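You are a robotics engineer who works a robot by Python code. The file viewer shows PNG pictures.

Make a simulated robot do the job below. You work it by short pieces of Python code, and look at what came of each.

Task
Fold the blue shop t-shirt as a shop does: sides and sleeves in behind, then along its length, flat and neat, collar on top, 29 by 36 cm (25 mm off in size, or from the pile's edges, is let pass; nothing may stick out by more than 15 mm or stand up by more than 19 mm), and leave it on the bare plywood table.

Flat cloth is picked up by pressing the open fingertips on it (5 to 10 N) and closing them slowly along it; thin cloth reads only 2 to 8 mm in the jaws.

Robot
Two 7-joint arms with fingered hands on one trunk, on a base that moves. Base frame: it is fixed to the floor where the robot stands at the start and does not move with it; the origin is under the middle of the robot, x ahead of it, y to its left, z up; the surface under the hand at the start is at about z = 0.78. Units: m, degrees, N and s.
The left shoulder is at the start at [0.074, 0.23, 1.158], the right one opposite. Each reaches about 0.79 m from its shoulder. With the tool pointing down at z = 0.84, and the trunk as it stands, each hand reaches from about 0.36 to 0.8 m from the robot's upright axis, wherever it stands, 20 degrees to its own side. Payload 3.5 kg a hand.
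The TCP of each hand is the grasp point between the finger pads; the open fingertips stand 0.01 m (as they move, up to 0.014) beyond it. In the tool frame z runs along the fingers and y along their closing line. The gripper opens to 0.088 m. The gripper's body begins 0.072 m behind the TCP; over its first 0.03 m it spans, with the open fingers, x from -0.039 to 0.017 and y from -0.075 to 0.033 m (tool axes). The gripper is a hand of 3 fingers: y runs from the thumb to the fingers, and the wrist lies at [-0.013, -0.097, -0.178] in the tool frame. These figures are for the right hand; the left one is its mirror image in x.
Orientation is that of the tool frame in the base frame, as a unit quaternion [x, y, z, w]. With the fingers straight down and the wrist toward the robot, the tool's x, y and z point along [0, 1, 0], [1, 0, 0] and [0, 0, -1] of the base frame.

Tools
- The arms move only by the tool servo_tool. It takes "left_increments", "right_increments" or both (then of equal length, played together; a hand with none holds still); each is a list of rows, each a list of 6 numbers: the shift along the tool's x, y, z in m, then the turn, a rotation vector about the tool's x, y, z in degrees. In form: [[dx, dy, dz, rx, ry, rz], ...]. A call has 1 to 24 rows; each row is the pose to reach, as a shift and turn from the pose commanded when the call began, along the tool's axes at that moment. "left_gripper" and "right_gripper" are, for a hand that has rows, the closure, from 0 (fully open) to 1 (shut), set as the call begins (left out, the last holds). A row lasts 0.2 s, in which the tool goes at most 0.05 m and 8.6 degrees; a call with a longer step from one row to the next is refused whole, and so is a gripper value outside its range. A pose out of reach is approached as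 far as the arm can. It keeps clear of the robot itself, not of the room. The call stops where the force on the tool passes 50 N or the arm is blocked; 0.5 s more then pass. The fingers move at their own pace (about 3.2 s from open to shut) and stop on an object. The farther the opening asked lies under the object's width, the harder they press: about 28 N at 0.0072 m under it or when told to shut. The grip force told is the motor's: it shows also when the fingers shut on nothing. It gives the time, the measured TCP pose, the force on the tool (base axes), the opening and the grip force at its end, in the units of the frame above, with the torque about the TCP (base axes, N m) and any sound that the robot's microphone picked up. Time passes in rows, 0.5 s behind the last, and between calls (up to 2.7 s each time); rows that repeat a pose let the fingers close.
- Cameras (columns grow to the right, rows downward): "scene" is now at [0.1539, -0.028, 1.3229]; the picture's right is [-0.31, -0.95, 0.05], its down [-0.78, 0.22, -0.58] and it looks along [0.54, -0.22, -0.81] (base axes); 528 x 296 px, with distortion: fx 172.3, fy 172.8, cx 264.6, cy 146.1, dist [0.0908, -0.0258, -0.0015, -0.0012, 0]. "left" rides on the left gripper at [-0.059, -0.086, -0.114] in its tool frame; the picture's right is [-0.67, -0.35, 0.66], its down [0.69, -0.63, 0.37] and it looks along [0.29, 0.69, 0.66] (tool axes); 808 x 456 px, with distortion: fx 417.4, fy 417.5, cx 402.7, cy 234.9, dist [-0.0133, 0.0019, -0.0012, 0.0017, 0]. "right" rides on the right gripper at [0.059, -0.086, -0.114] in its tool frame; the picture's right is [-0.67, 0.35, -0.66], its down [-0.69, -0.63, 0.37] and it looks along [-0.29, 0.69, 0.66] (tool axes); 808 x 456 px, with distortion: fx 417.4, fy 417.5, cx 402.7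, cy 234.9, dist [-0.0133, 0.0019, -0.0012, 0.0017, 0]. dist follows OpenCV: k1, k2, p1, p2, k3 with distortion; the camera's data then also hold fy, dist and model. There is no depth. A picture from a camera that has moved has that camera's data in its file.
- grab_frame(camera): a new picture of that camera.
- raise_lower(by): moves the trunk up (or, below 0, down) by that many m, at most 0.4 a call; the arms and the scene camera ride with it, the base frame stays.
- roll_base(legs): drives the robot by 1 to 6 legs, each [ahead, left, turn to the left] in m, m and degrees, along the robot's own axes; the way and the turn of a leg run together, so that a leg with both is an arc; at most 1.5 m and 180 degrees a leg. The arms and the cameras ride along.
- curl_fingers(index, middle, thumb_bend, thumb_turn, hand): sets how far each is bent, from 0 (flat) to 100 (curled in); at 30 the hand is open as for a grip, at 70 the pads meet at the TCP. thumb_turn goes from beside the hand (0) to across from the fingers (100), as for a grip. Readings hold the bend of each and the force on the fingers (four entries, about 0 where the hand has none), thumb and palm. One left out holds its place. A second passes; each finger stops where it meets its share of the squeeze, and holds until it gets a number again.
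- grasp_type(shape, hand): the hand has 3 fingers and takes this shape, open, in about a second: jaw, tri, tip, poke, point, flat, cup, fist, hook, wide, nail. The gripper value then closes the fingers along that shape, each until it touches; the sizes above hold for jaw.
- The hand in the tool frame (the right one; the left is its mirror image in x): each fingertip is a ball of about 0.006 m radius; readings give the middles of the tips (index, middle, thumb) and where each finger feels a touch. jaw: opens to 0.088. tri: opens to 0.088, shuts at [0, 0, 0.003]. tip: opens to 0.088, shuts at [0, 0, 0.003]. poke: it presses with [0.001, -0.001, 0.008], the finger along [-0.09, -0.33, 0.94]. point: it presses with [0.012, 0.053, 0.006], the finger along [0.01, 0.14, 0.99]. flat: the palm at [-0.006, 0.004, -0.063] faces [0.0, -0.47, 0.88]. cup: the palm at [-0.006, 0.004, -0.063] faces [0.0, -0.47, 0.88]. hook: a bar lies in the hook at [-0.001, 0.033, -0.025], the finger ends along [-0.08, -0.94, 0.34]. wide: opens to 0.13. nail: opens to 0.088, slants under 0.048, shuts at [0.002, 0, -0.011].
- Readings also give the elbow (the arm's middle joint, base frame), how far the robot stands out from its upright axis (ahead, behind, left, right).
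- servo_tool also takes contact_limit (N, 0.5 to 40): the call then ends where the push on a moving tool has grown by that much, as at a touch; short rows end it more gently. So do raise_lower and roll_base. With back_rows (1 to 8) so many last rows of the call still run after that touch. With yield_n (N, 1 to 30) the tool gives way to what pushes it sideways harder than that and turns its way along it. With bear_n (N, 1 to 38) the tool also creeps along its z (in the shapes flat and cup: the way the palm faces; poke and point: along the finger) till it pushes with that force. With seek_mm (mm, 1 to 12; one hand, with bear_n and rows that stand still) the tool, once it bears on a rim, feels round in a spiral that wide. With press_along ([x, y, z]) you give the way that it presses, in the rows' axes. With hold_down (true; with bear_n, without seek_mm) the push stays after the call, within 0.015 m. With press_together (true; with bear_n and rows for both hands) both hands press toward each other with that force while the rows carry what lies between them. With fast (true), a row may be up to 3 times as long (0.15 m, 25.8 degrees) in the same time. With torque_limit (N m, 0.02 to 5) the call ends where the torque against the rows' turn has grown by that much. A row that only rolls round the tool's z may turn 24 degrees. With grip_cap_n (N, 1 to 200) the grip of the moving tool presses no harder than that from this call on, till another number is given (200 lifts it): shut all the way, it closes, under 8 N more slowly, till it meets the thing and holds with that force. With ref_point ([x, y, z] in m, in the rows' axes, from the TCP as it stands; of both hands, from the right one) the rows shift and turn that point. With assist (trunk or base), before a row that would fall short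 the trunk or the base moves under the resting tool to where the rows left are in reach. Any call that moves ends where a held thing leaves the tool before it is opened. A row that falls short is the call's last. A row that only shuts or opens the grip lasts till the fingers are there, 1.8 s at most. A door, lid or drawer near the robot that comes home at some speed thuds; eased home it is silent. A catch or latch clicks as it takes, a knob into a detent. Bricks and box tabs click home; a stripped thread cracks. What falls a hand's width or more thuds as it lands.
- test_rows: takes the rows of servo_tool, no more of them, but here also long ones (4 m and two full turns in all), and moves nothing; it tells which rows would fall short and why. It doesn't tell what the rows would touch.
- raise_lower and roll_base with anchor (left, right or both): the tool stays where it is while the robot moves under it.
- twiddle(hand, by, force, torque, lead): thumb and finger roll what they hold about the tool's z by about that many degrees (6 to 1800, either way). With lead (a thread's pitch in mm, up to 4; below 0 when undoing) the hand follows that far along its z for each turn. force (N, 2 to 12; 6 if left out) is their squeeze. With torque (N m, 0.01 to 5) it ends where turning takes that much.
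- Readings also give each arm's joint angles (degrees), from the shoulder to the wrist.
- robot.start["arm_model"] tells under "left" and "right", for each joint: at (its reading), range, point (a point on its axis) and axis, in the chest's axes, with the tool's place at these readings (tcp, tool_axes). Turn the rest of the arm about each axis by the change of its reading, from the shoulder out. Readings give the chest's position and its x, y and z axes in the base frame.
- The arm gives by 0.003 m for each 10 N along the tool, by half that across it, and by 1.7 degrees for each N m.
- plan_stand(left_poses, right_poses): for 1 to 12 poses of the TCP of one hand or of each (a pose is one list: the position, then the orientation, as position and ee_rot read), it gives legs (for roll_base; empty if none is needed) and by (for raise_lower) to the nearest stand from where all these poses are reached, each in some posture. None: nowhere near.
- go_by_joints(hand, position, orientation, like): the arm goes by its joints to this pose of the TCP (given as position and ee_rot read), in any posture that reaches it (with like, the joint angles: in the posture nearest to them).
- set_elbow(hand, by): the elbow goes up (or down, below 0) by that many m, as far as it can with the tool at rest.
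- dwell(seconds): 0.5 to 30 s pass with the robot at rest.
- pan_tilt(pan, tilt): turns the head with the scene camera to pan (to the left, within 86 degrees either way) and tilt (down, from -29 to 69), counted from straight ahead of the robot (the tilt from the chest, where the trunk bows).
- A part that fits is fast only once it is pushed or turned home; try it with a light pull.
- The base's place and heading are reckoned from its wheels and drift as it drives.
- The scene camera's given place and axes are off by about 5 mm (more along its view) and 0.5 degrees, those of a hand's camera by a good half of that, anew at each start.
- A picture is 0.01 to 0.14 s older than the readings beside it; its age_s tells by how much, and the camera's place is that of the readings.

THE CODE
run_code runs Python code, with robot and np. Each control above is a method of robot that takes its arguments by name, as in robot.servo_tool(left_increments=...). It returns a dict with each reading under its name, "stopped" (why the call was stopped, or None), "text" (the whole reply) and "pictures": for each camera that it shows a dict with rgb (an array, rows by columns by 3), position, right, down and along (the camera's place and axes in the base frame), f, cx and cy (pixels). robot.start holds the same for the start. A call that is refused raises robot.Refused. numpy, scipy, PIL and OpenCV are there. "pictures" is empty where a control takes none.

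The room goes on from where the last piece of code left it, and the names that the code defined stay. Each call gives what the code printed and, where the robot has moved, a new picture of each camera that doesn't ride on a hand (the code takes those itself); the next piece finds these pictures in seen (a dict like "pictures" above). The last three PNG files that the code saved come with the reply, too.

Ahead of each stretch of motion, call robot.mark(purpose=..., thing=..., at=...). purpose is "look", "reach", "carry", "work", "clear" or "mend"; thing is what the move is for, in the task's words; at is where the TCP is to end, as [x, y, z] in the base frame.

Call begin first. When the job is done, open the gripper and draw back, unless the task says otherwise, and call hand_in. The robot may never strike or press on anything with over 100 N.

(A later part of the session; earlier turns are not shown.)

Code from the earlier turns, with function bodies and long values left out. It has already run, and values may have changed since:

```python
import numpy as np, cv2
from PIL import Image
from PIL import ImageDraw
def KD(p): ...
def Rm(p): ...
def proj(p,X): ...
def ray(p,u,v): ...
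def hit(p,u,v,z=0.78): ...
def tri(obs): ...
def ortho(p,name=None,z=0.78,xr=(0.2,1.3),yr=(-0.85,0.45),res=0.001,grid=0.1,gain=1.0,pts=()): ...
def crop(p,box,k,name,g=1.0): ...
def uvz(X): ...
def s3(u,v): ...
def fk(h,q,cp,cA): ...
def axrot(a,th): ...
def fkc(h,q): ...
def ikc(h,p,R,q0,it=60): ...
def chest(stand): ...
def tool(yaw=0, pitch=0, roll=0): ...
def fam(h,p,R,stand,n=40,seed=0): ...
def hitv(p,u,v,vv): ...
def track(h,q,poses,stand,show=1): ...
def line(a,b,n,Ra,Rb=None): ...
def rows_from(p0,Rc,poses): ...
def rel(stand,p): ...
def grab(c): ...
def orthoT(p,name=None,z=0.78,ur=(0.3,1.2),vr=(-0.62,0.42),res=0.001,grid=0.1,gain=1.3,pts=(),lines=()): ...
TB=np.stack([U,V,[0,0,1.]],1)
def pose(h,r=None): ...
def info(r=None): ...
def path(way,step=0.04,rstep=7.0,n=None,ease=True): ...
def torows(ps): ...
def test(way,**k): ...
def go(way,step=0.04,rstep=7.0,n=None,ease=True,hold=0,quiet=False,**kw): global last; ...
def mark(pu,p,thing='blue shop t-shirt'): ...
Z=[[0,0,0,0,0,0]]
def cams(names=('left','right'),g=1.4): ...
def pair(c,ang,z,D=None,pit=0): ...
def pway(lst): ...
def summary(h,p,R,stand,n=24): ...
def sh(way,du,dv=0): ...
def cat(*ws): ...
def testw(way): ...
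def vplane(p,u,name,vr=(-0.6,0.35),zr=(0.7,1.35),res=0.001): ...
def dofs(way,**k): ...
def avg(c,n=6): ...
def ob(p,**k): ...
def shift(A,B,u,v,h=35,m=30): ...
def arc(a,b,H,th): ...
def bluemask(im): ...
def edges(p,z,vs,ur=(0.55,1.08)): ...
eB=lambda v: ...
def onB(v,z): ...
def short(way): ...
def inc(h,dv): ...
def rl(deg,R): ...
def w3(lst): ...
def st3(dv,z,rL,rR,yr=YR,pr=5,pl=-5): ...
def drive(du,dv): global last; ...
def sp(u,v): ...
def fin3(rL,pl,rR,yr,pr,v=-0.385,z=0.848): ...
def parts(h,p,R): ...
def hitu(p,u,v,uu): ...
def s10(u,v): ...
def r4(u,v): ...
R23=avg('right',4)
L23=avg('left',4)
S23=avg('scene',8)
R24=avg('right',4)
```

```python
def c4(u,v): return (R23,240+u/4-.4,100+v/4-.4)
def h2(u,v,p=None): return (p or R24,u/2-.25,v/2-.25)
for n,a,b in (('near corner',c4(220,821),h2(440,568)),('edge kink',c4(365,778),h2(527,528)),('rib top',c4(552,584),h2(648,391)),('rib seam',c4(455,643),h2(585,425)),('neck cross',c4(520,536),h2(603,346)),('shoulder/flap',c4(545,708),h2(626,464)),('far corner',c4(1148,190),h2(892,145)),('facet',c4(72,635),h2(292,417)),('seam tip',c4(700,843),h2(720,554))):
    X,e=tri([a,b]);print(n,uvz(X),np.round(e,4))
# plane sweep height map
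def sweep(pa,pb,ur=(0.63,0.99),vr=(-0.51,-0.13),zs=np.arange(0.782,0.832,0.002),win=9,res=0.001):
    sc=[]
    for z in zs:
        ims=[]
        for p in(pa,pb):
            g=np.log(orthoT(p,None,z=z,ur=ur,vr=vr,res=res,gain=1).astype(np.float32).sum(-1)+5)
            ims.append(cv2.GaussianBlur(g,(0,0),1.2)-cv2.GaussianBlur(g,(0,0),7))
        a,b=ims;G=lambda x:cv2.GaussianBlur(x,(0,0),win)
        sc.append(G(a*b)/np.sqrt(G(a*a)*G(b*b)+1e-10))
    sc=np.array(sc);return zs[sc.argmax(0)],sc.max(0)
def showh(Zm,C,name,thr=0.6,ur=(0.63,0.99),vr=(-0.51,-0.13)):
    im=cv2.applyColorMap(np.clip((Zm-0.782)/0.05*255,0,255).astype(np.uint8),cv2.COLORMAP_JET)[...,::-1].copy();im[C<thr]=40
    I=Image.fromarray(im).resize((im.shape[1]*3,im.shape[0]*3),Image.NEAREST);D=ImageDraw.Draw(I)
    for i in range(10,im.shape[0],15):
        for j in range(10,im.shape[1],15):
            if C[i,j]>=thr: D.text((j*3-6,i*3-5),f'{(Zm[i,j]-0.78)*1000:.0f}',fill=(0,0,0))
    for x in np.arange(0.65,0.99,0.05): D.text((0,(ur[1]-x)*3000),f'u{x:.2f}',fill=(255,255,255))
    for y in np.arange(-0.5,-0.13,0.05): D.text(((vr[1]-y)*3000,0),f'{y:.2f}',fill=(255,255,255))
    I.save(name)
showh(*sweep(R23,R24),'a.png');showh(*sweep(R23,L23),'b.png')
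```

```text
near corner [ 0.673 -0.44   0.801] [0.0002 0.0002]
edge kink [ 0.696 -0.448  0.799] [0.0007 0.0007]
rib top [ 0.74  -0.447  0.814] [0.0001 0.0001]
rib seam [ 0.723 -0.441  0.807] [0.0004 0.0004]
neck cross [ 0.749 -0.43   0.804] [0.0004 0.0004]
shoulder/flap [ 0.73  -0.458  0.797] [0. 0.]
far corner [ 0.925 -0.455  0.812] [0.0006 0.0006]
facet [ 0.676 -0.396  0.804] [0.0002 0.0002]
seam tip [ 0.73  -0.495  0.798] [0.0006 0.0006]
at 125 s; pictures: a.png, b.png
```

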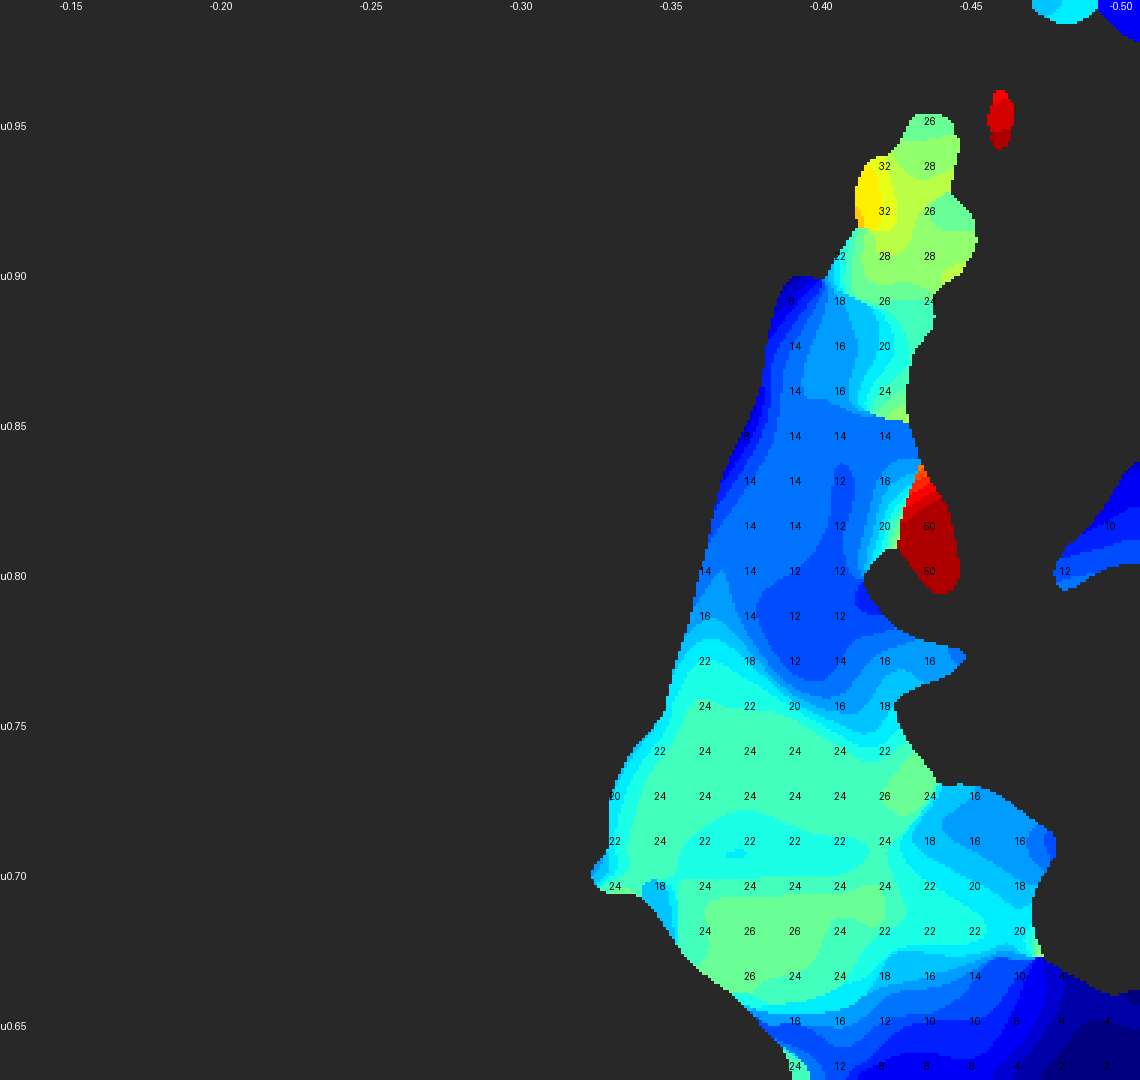

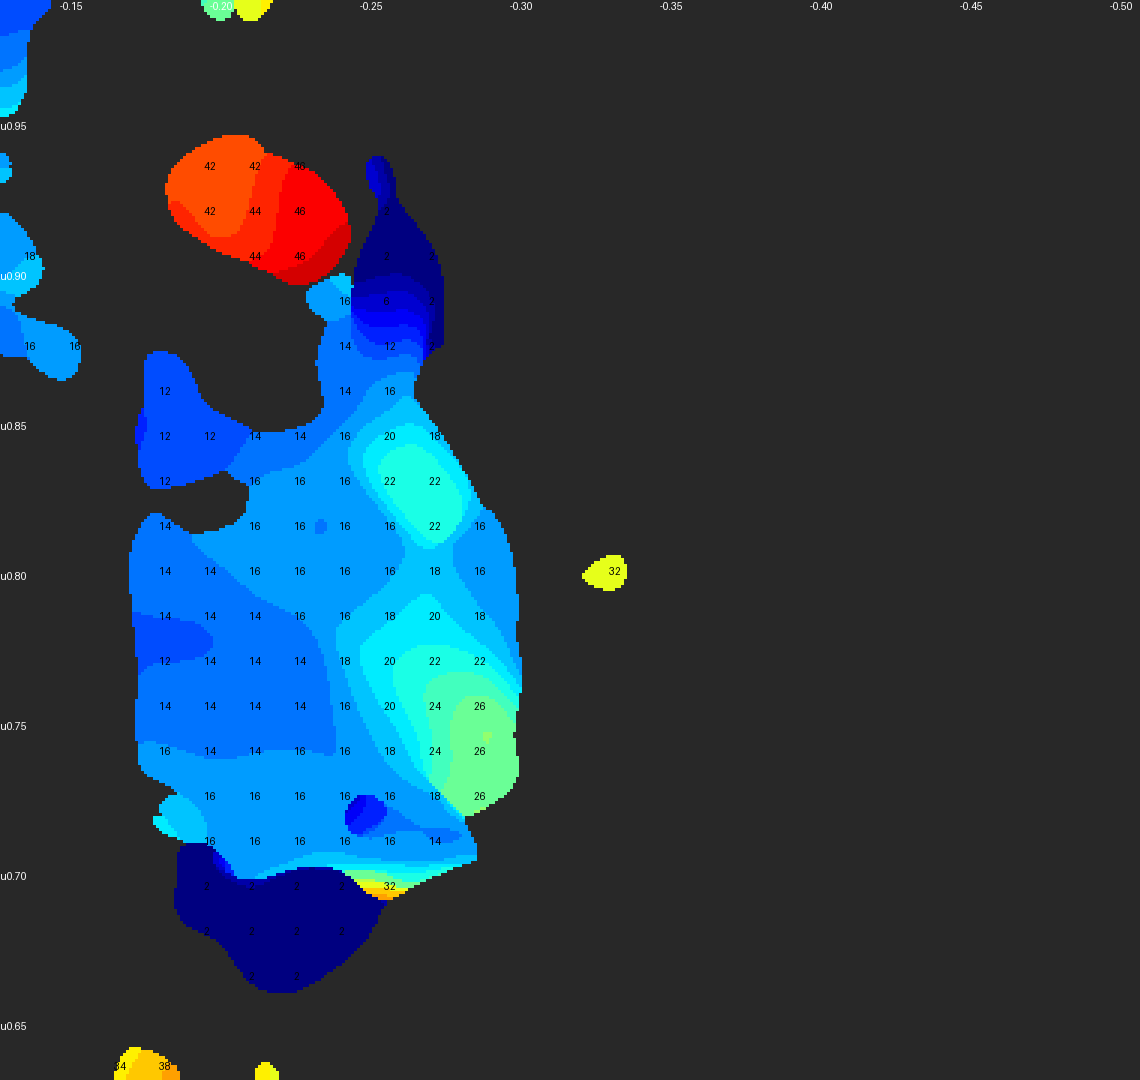

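```python
G=np.array([0.681,-0.422])
for yaw,pit in ((10,4),(15,5),(20,5),(25,5),(20,2)):
    t=short({'right':[((*G,0.84),tool(yaw,pit)),((*G,0.80),tool(yaw,pit)),((G[0]-0.02,G[1]-0.02,0.825),tool(yaw,pit)),((G[0]-0.02,G[1]-0.02,0.80),tool(yaw,pit))]});print(yaw,pit,t[:150])
```

```text
10 4 every row is in reach
15 5 every row is in reach
20 5 every row is in reach
25 5 every row is in reach
20 2 every row is in reach
at 125 s; pictures: scene
```

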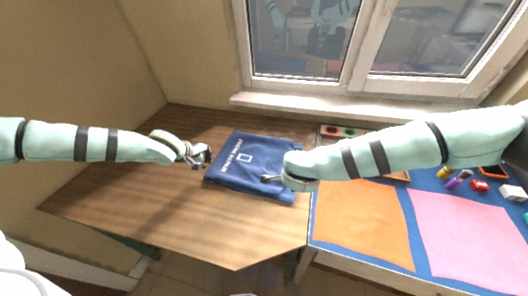

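```python
Rg=tool(10,5)
mark('mend',(*G,0.802),'near shoulder of the t-shirt')
dofs({'right':[((G[0],G[1]-0.008,0.835),Rg),((*G,0.802),Rg)]},step=0.02)
Ra=avg('right',2);crop(Ra,(200,120,560,456),3,'a.png',1.1)
```

```text
t 127.3 stopped None base [ 0.213 -0.512] -0.5 chest z 1.1301
left [ 0.7    -0.1679  0.8595] ypr [-0.1  0.1  0.1] F [ 1.2 -0.2  2.1] w 0.0148 gf 0.1 [0.0, 0.0, 0.0, 0.0, 0.0, 0.0] el [ 0.413 -0.006  1.199] q [  90.   93. -107.  121.   53.  -44.   89.]
right [ 0.6809 -0.4217  0.8014] ypr [9.6 4.9 0.1] F [ 0.4 -0.8  0.7] w 0.0246 gf 0.1 [0.1, 0.0, 0.0, 0.1, 0.1, 0.1] el [ 0.586 -0.673  1.158] q [ 108.   12. -113.   95. -156.   73.  -79.]
at 127 s; pictures: scene, a.png
```

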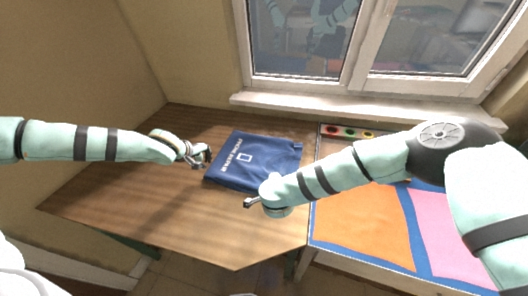

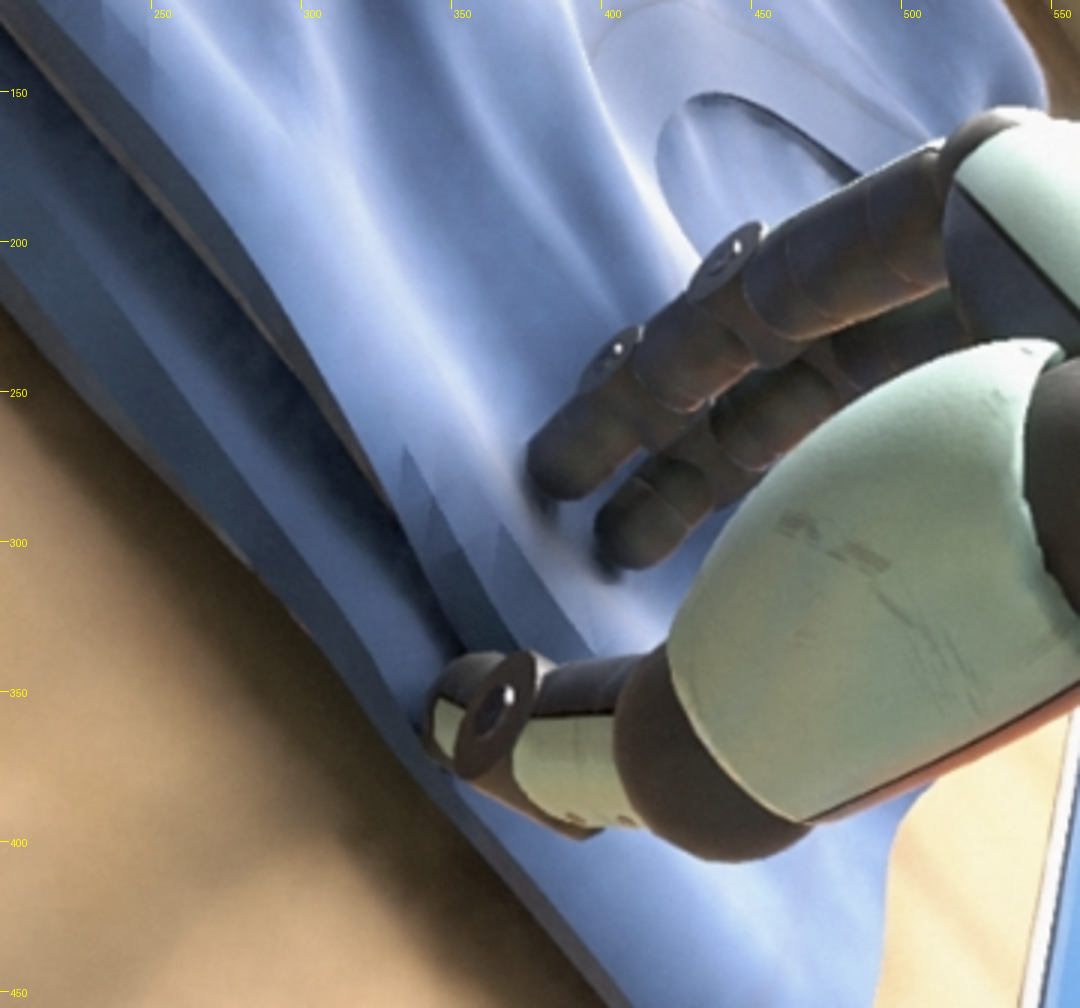

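```python
last=robot.servo_tool(right_increments=Z*5,right_gripper=1);info()
Ra=avg('right',2);crop(Ra,(200,120,560,456),3,'a.png',1.1)
mark('mend',(0.672,-0.437,0.815),'near shoulder of the t-shirt')
dofs({'right':[((0.679,-0.426,0.822),Rg)]},step=0.012)
Rb=avg('right',2);Image.fromarray(Rb['rgb']).resize((1616,912),Image.BICUBIC).save('b.png')
```

```text
t 129.9 stopped None base [ 0.213 -0.512] -0.5 chest z 1.1301
left [ 0.7    -0.1676  0.8593] ypr [-0.1 -0.   0. ] F [ 1.2 -0.1  2.1] w 0.0148 gf 0.1 [0.0, 0.1, 0.0, 0.1, 0.0, 0.1] el [ 0.413 -0.006  1.199] q [  90.   93. -107.  121.   53.  -44.   89.]
right [ 0.6811 -0.4219  0.8022] ypr [9.6 4.9 0.1] F [ 0.9 -0.4  1. ] w 0.0 gf 28.0 [0.1, 0.0, 0.1, 0.1, 0.0, 0.0] el [ 0.586 -0.674  1.159] q [ 108.   12. -113.   95. -156.   73.  -79.]
t 131.2 stopped None base [ 0.213 -0.512] -0.5 chest z 1.1301
left [ 0.7    -0.1676  0.8594] ypr [-0.1 -0.   0. ] F [ 1.2 -0.2  2.1] w 0.0148 gf 0.1 [0.0, 0.1, 0.1, 0.0, 0.1, 0.0] el [ 0.413 -0.006  1.199] q [  90.   93. -107.  121.   53.  -44.   89.]
right [ 0.679  -0.4262  0.8219] ypr [10.2  5.  -0.4] F [ 0.2 -0.7 -0.4] w 0.0 gf 27.6 [0.0, 0.0, 0.1, 0.0, 0.0, 0.0] el [ 0.586 -0.679  1.177] q [ 110.   14. -112.   99. -155.   74.  -80.]
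at 131 s; pictures: scene, a.png, b.png
```

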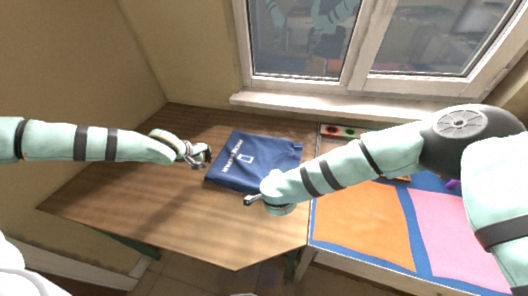

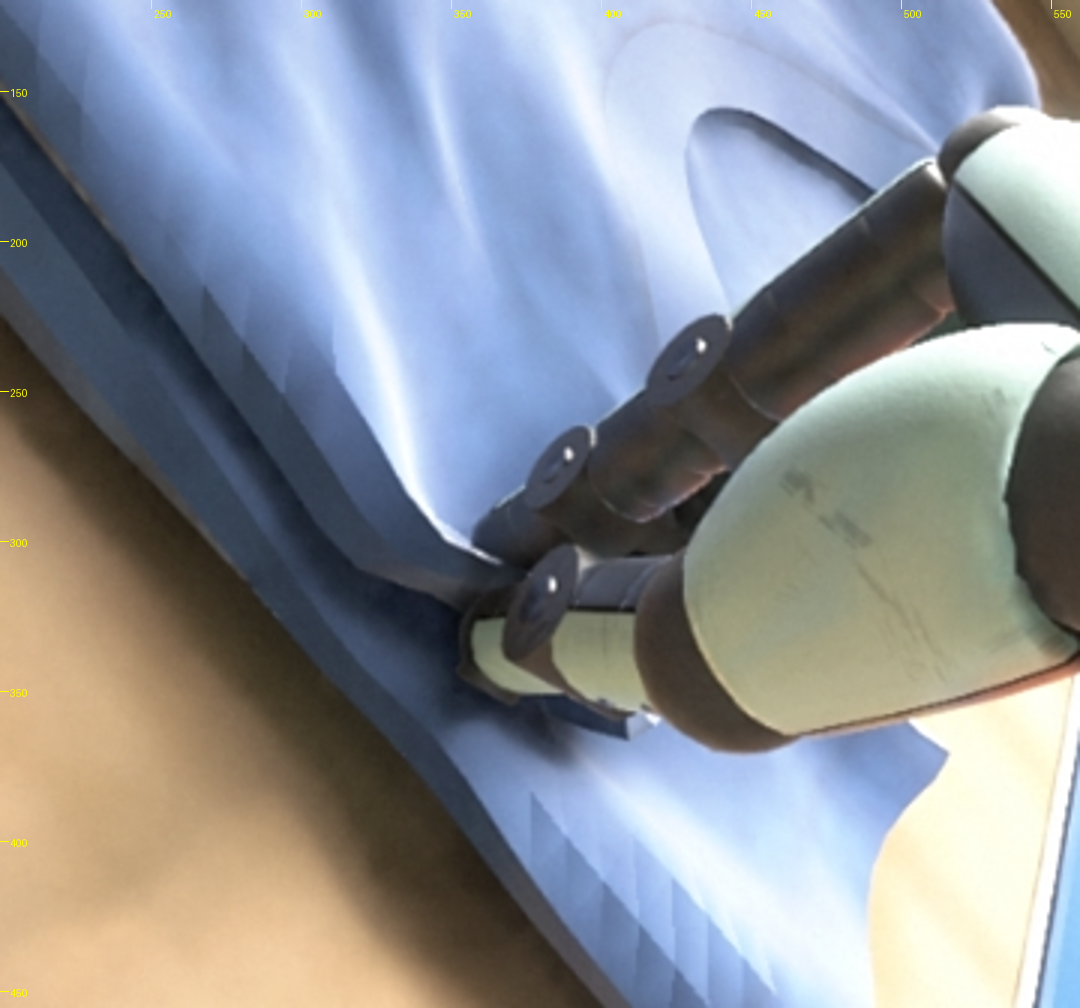

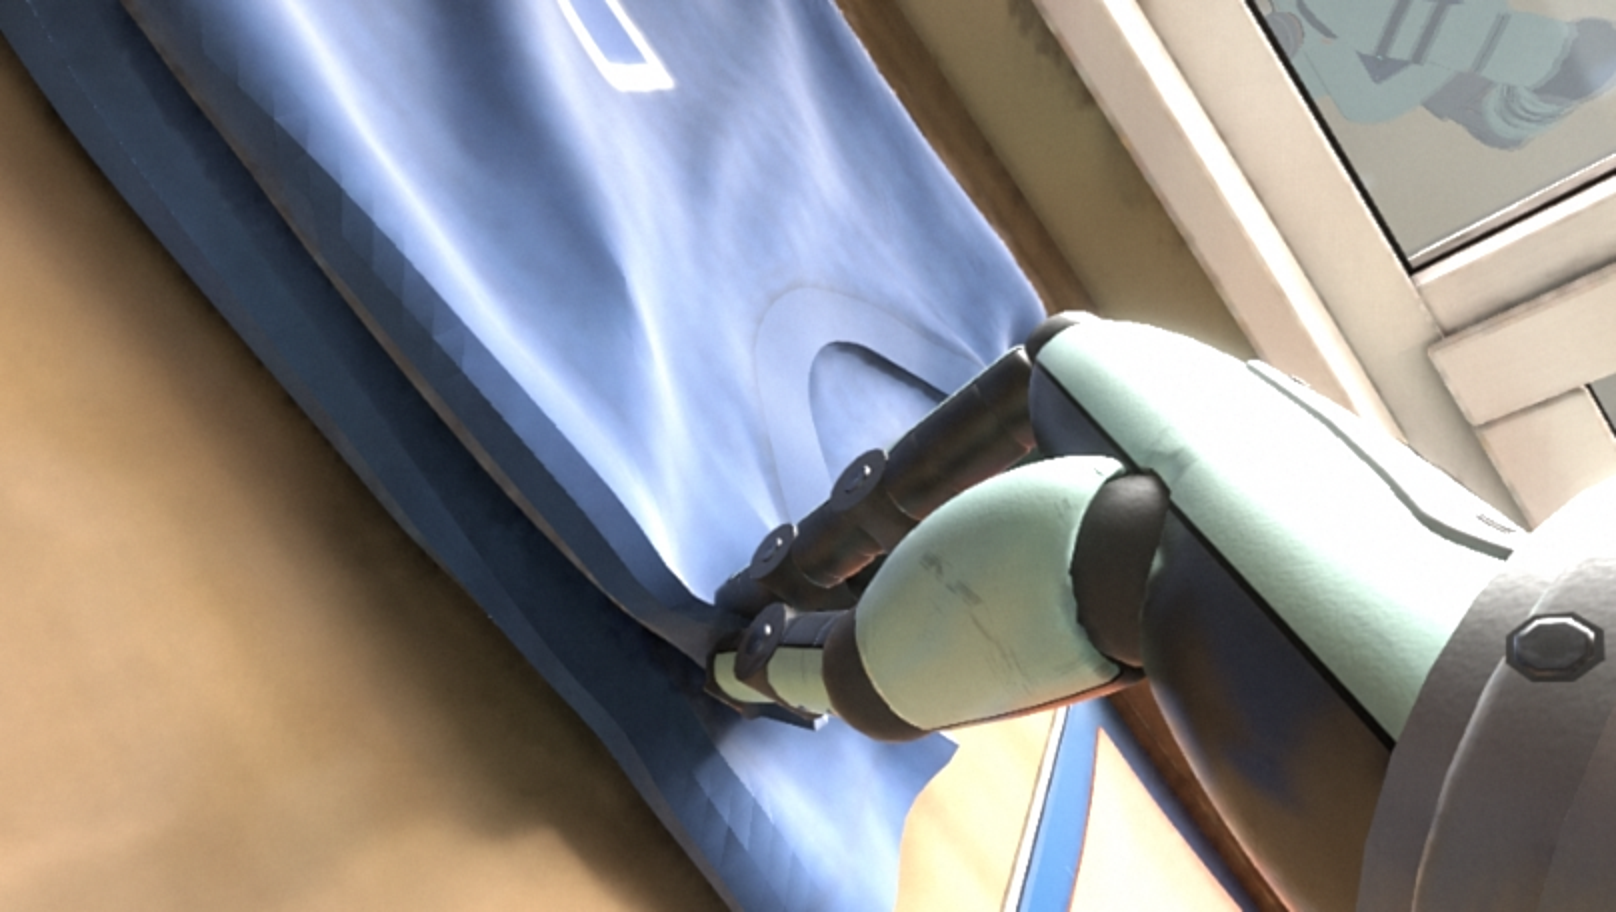

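```python
def over(p,pts,name,k=2,g=1.5):
    I=Image.fromarray((255*(p['rgb']/255.)**(1/g)).astype(np.uint8)).resize((808*k,456*k),Image.BICUBIC);D=ImageDraw.Draw(I)
    for q in pts:
        u,v=(proj(p,TB@np.array(q))[0]+.5)*k
        if np.isfinite(u): D.ellipse([u-4,v-4,u+4,v+4],outline=(255,0,0))
    I.save(name)
edge=[hit(R24,u/2,v/2,0.788) for u,v in ((0,320),(130,420),(250,520),(370,610),(460,690),(540,765))]
pts=[TB.T@e for e in edge]+[(0.73,-0.495,0.798)]
print(np.round(pts,3))
over(Rb,pts,'a.png');over(Ra,pts,'b.png')
La=avg('left',2);orthoT(La,'c.png',z=0.80,ur=(0.6,1.05),vr=(-0.55,-0.1),res=0.0005,grid=0.05)
```

```text
[[ 0.659 -0.346  0.788]
 [ 0.659 -0.374  0.788]
 [ 0.659 -0.404  0.788]
 [ 0.66  -0.436  0.788]
 [ 0.658 -0.463  0.788]
 [ 0.656 -0.49   0.788]
 [ 0.73  -0.495  0.798]]
at 131 s; pictures: a.png, b.png, c.png
```

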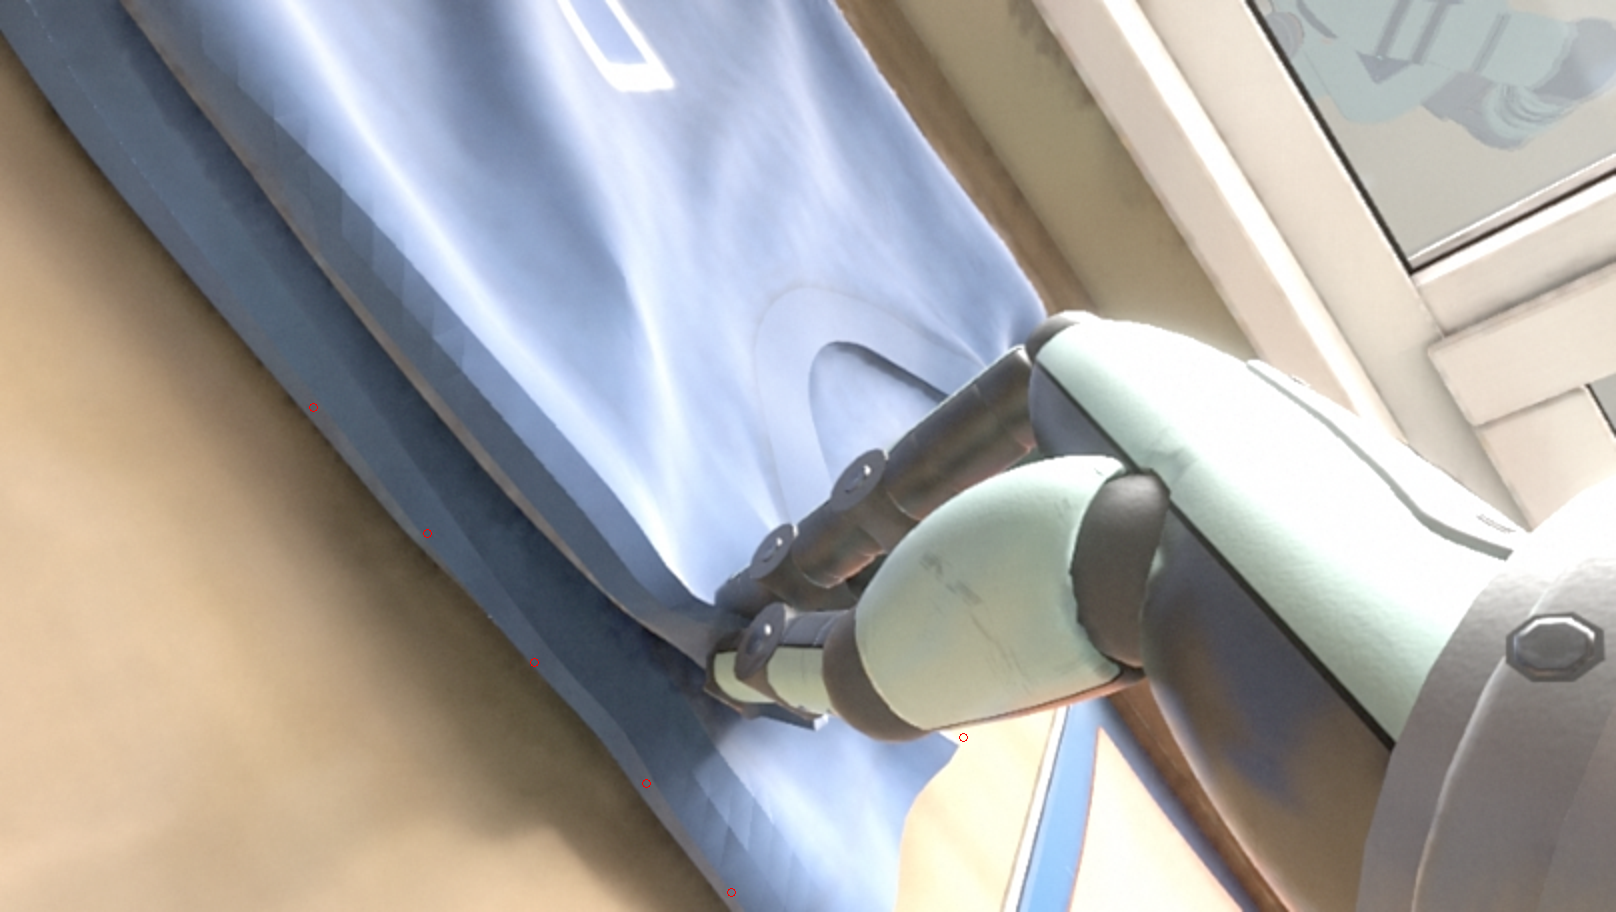

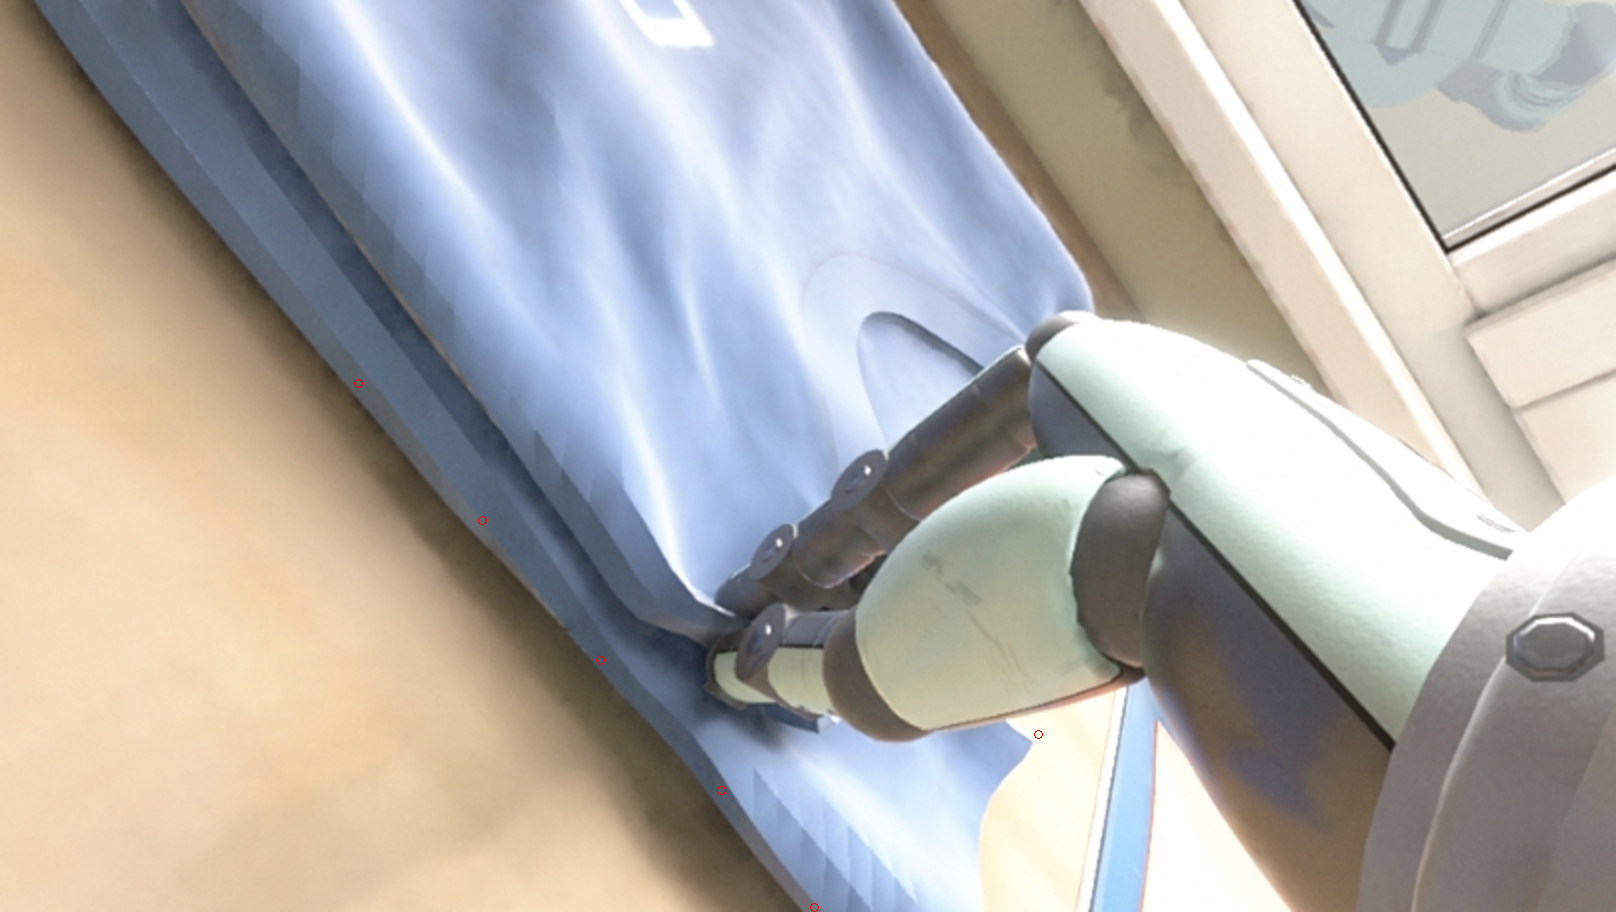

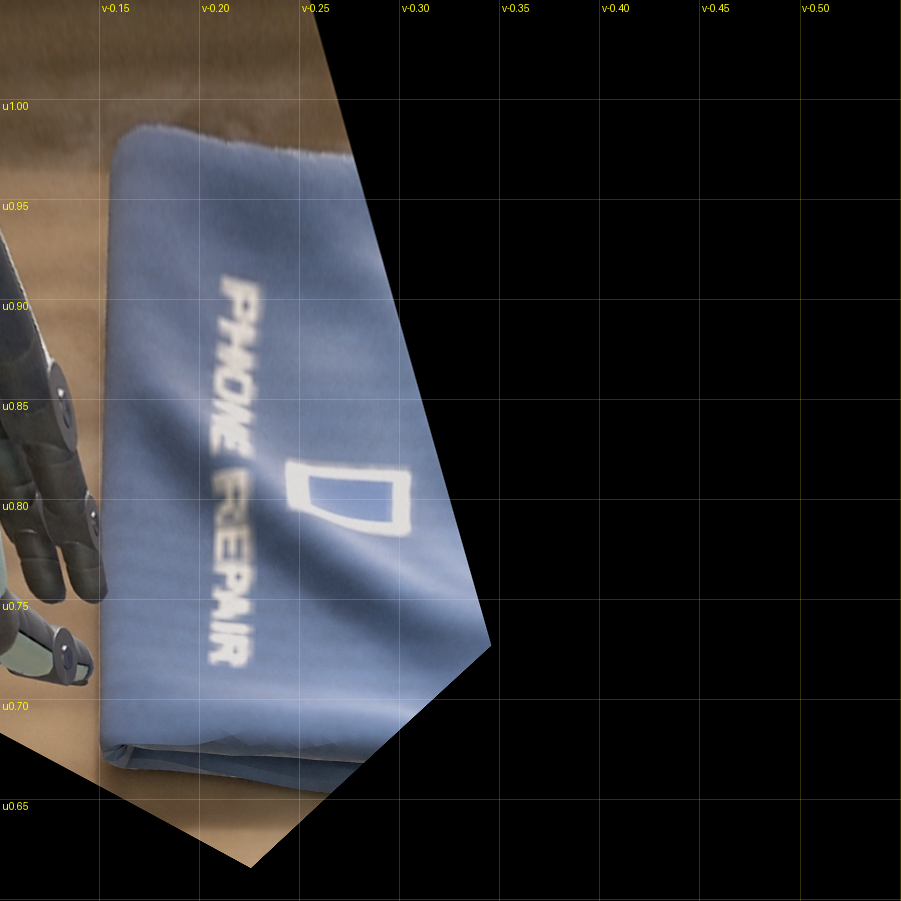

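```python
mark('mend',(0.681,-0.436,0.806),'near shoulder of the t-shirt')
dofs({'right':[((0.680,-0.434,0.817),Rg),((0.681,-0.436,0.806),Rg)]},step=0.008)
way={'right':[((0.681,-0.438,0.83),Rg),((0.675,-0.485,0.875),tool(0,-5))]}
ps=path(way,step=0.025);ps={h:[pose(h)]*4+v for h,v in ps.items()}
t=short(ps);assert 'every' in t,t
mark('clear',(0.675,-0.485,0.875),'near shoulder of the t-shirt')
last=robot.servo_tool(**torows(ps),right_gripper=0.75);info()
R25=avg('right',4);L25=avg('left',4)
Image.fromarray(R25['rgb']).resize((1616,912),Image.BICUBIC).save('a.png')
orthoT(R25,'b.png',z=0.797,ur=(0.6,1.05),vr=(-0.55,-0.1),res=0.0005,grid=0.05)
orthoT(L25,'c.png',z=0.797,ur=(0.6,1.05),vr=(-0.55,-0.1),res=0.0005,grid=0.05)
```

```text
t 132.5 stopped None base [ 0.213 -0.512] -0.5 chest z 1.1301
left [ 0.7    -0.1676  0.8593] ypr [-0.1 -0.   0. ] F [ 1.3 -0.2  2.1] w 0.0148 gf 0.0 [0.0, 0.1, 0.0, 0.0, 0.0, 0.1] el [ 0.413 -0.006  1.199] q [  90.   93. -107.  121.   53.  -44.   89.]
right [ 0.6811 -0.4359  0.806 ] ypr [10.1  5.   0.1] F [0.3 0.2 1.3] w 0.0 gf 28.2 [0.0, 0.0, 0.0, 0.0, 0.0, 0.1] el [ 0.588 -0.686  1.166] q [ 108.   14. -114.   98. -157.   73.  -78.]
t 135.5 stopped None base [ 0.213 -0.512] -0.5 chest z 1.1301
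left [ 0.7    -0.1678  0.8593] ypr [-0.1 -0.   0. ] F [ 1.2 -0.2  2.1] w 0.0148 gf 0.1 [0.0, 0.0, 0.1, 0.0, 0.0, 0.0] el [ 0.413 -0.006  1.199] q [  90.   93. -107.  121.   53.  -44.   89.]
right [ 0.6741 -0.4855  0.8752] ypr [-0.2 -5.1  0.2] F [-0.4  0.2  0.9] w 0.0238 gf 0.0 [0.0, 0.1, 0.0, 0.0, 0.0, 0.0] el [ 0.584 -0.737  1.225] q [ 115.   27. -108.  107. -137.   75.  -86.]
at 136 s; pictures: scene, a.png, b.png, c.png
```

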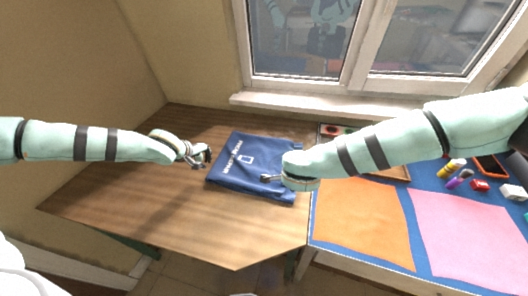

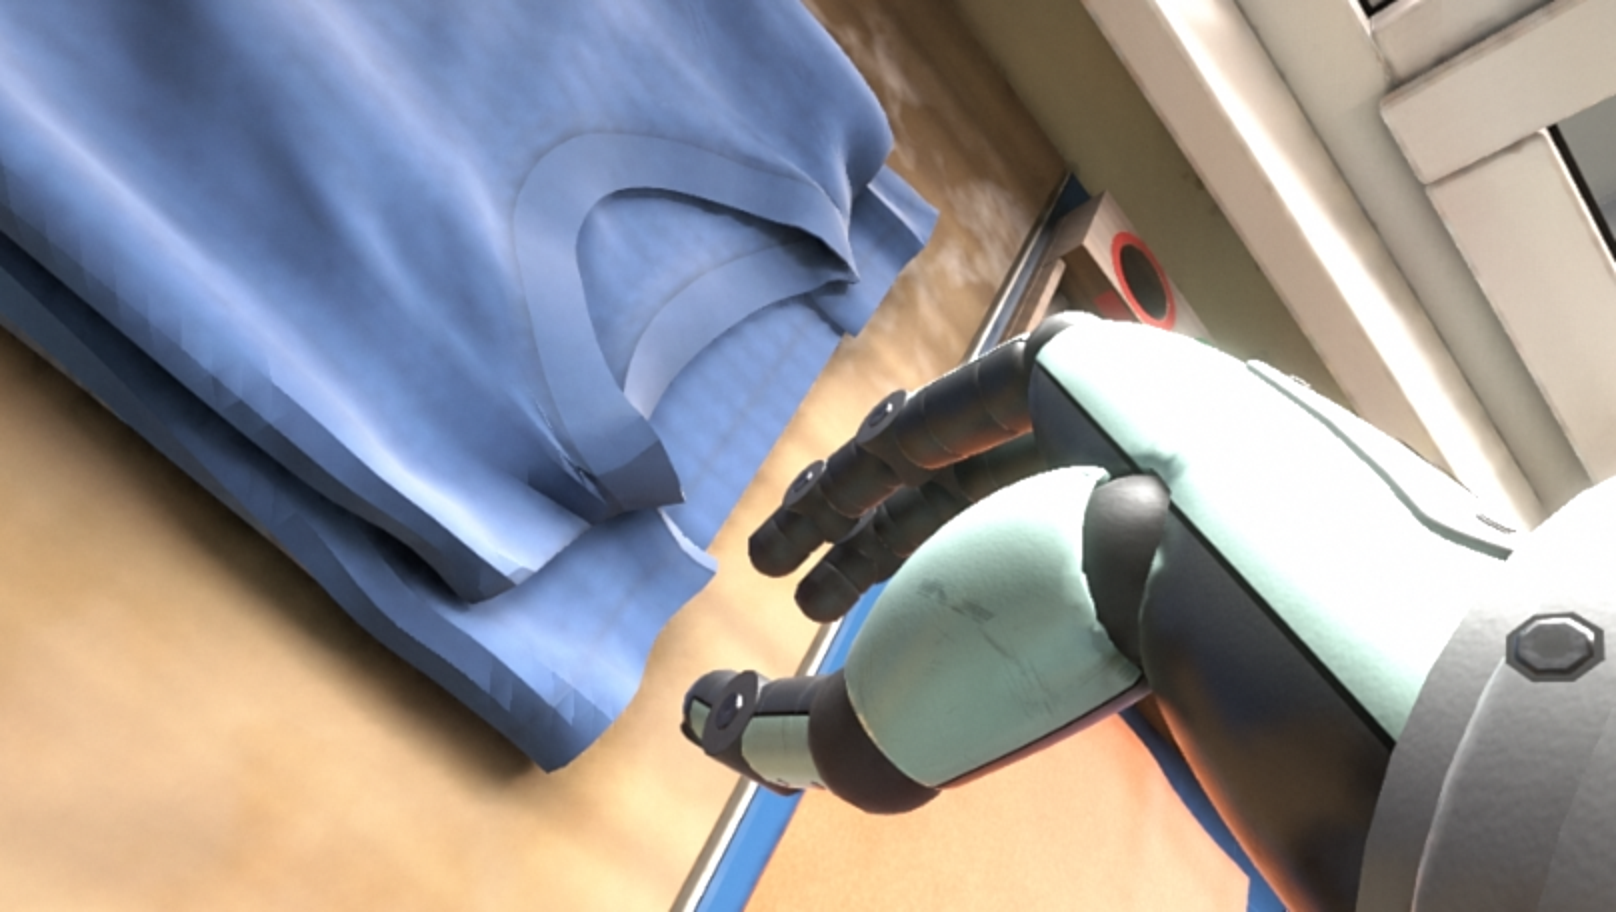

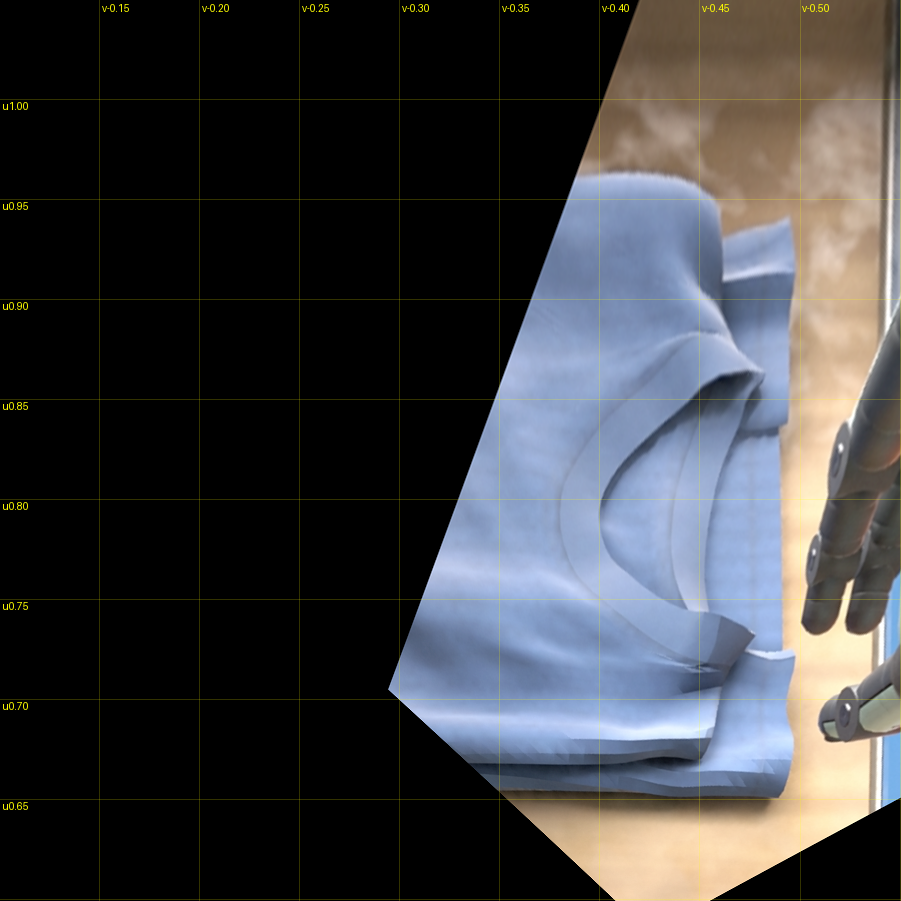

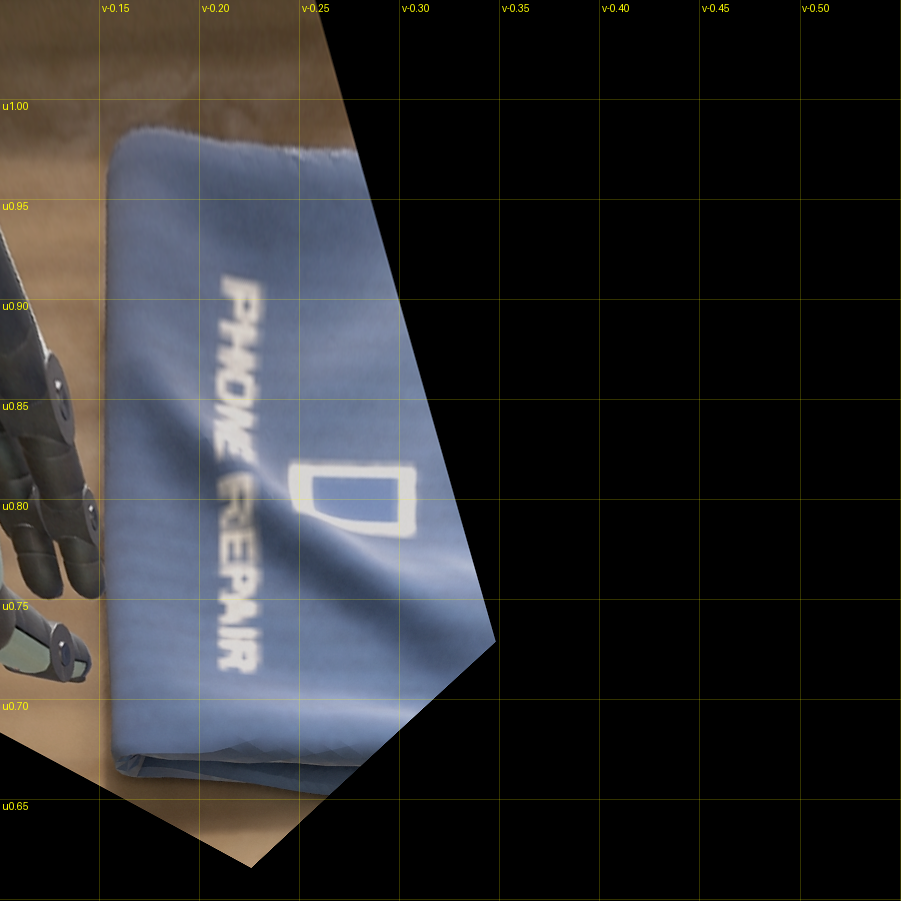

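```python
T0=tool()
mark('reach',(0.687,-0.29,0.802),'edges of the folded t-shirt')
dofs({'left':[((0.688,-0.27,0.845),T0),((0.686,-0.29,0.818),T0),((0.686,-0.29,0.8015),T0)]},step=0.03,quiet=True)
mark('work',(0.80,-0.170,0.798),'edges of the folded t-shirt')
dofs({'left':[((0.689,-0.22,0.8015),T0),((0.691,-0.176,0.8015),T0),((0.72,-0.172,0.801),T0),((0.80,-0.170,0.7985),T0)]},step=0.014)
La=avg('left',2);Image.fromarray(La['rgb']).resize((1616,912),Image.BICUBIC).save('a.png')
Sa=avg('scene',8);orthoT(Sa,'b.png',z=0.80,ur=(0.6,1.05),vr=(-0.55,-0.1),res=0.0005,grid=0.05)
Ra=avg('right',2);orthoT(Ra,'c.png',z=0.797,ur=(0.6,1.05),vr=(-0.55,-0.1),res=0.0005,grid=0.05)
```

```text
t 141.5 stopped None base [ 0.213 -0.512] -0.5 chest z 1.1297
left [ 0.7992 -0.1699  0.7993] ypr [ 0.4 -0.1 -0.1] F [-1.6 -1.5  4. ] w 0.0096 gf 1.3 [0.0, 0.0, 0.0, 0.1, 0.0, 0.0] el [ 0.504 -0.059  1.166] q [  91.   72. -114.   92.   55.  -30.   86.]
right [ 0.6739 -0.4853  0.8747] ypr [-0.2 -5.  -0.1] F [-0.6 -0.1  0.9] w 0.0238 gf 0.0 [0.0, 0.1, 0.0, 0.0, 0.1, 0.1] el [ 0.584 -0.737  1.224] q [ 115.   27. -108.  107. -137.   75.  -86.]
at 142 s; pictures: scene, a.png, b.png, c.png
```

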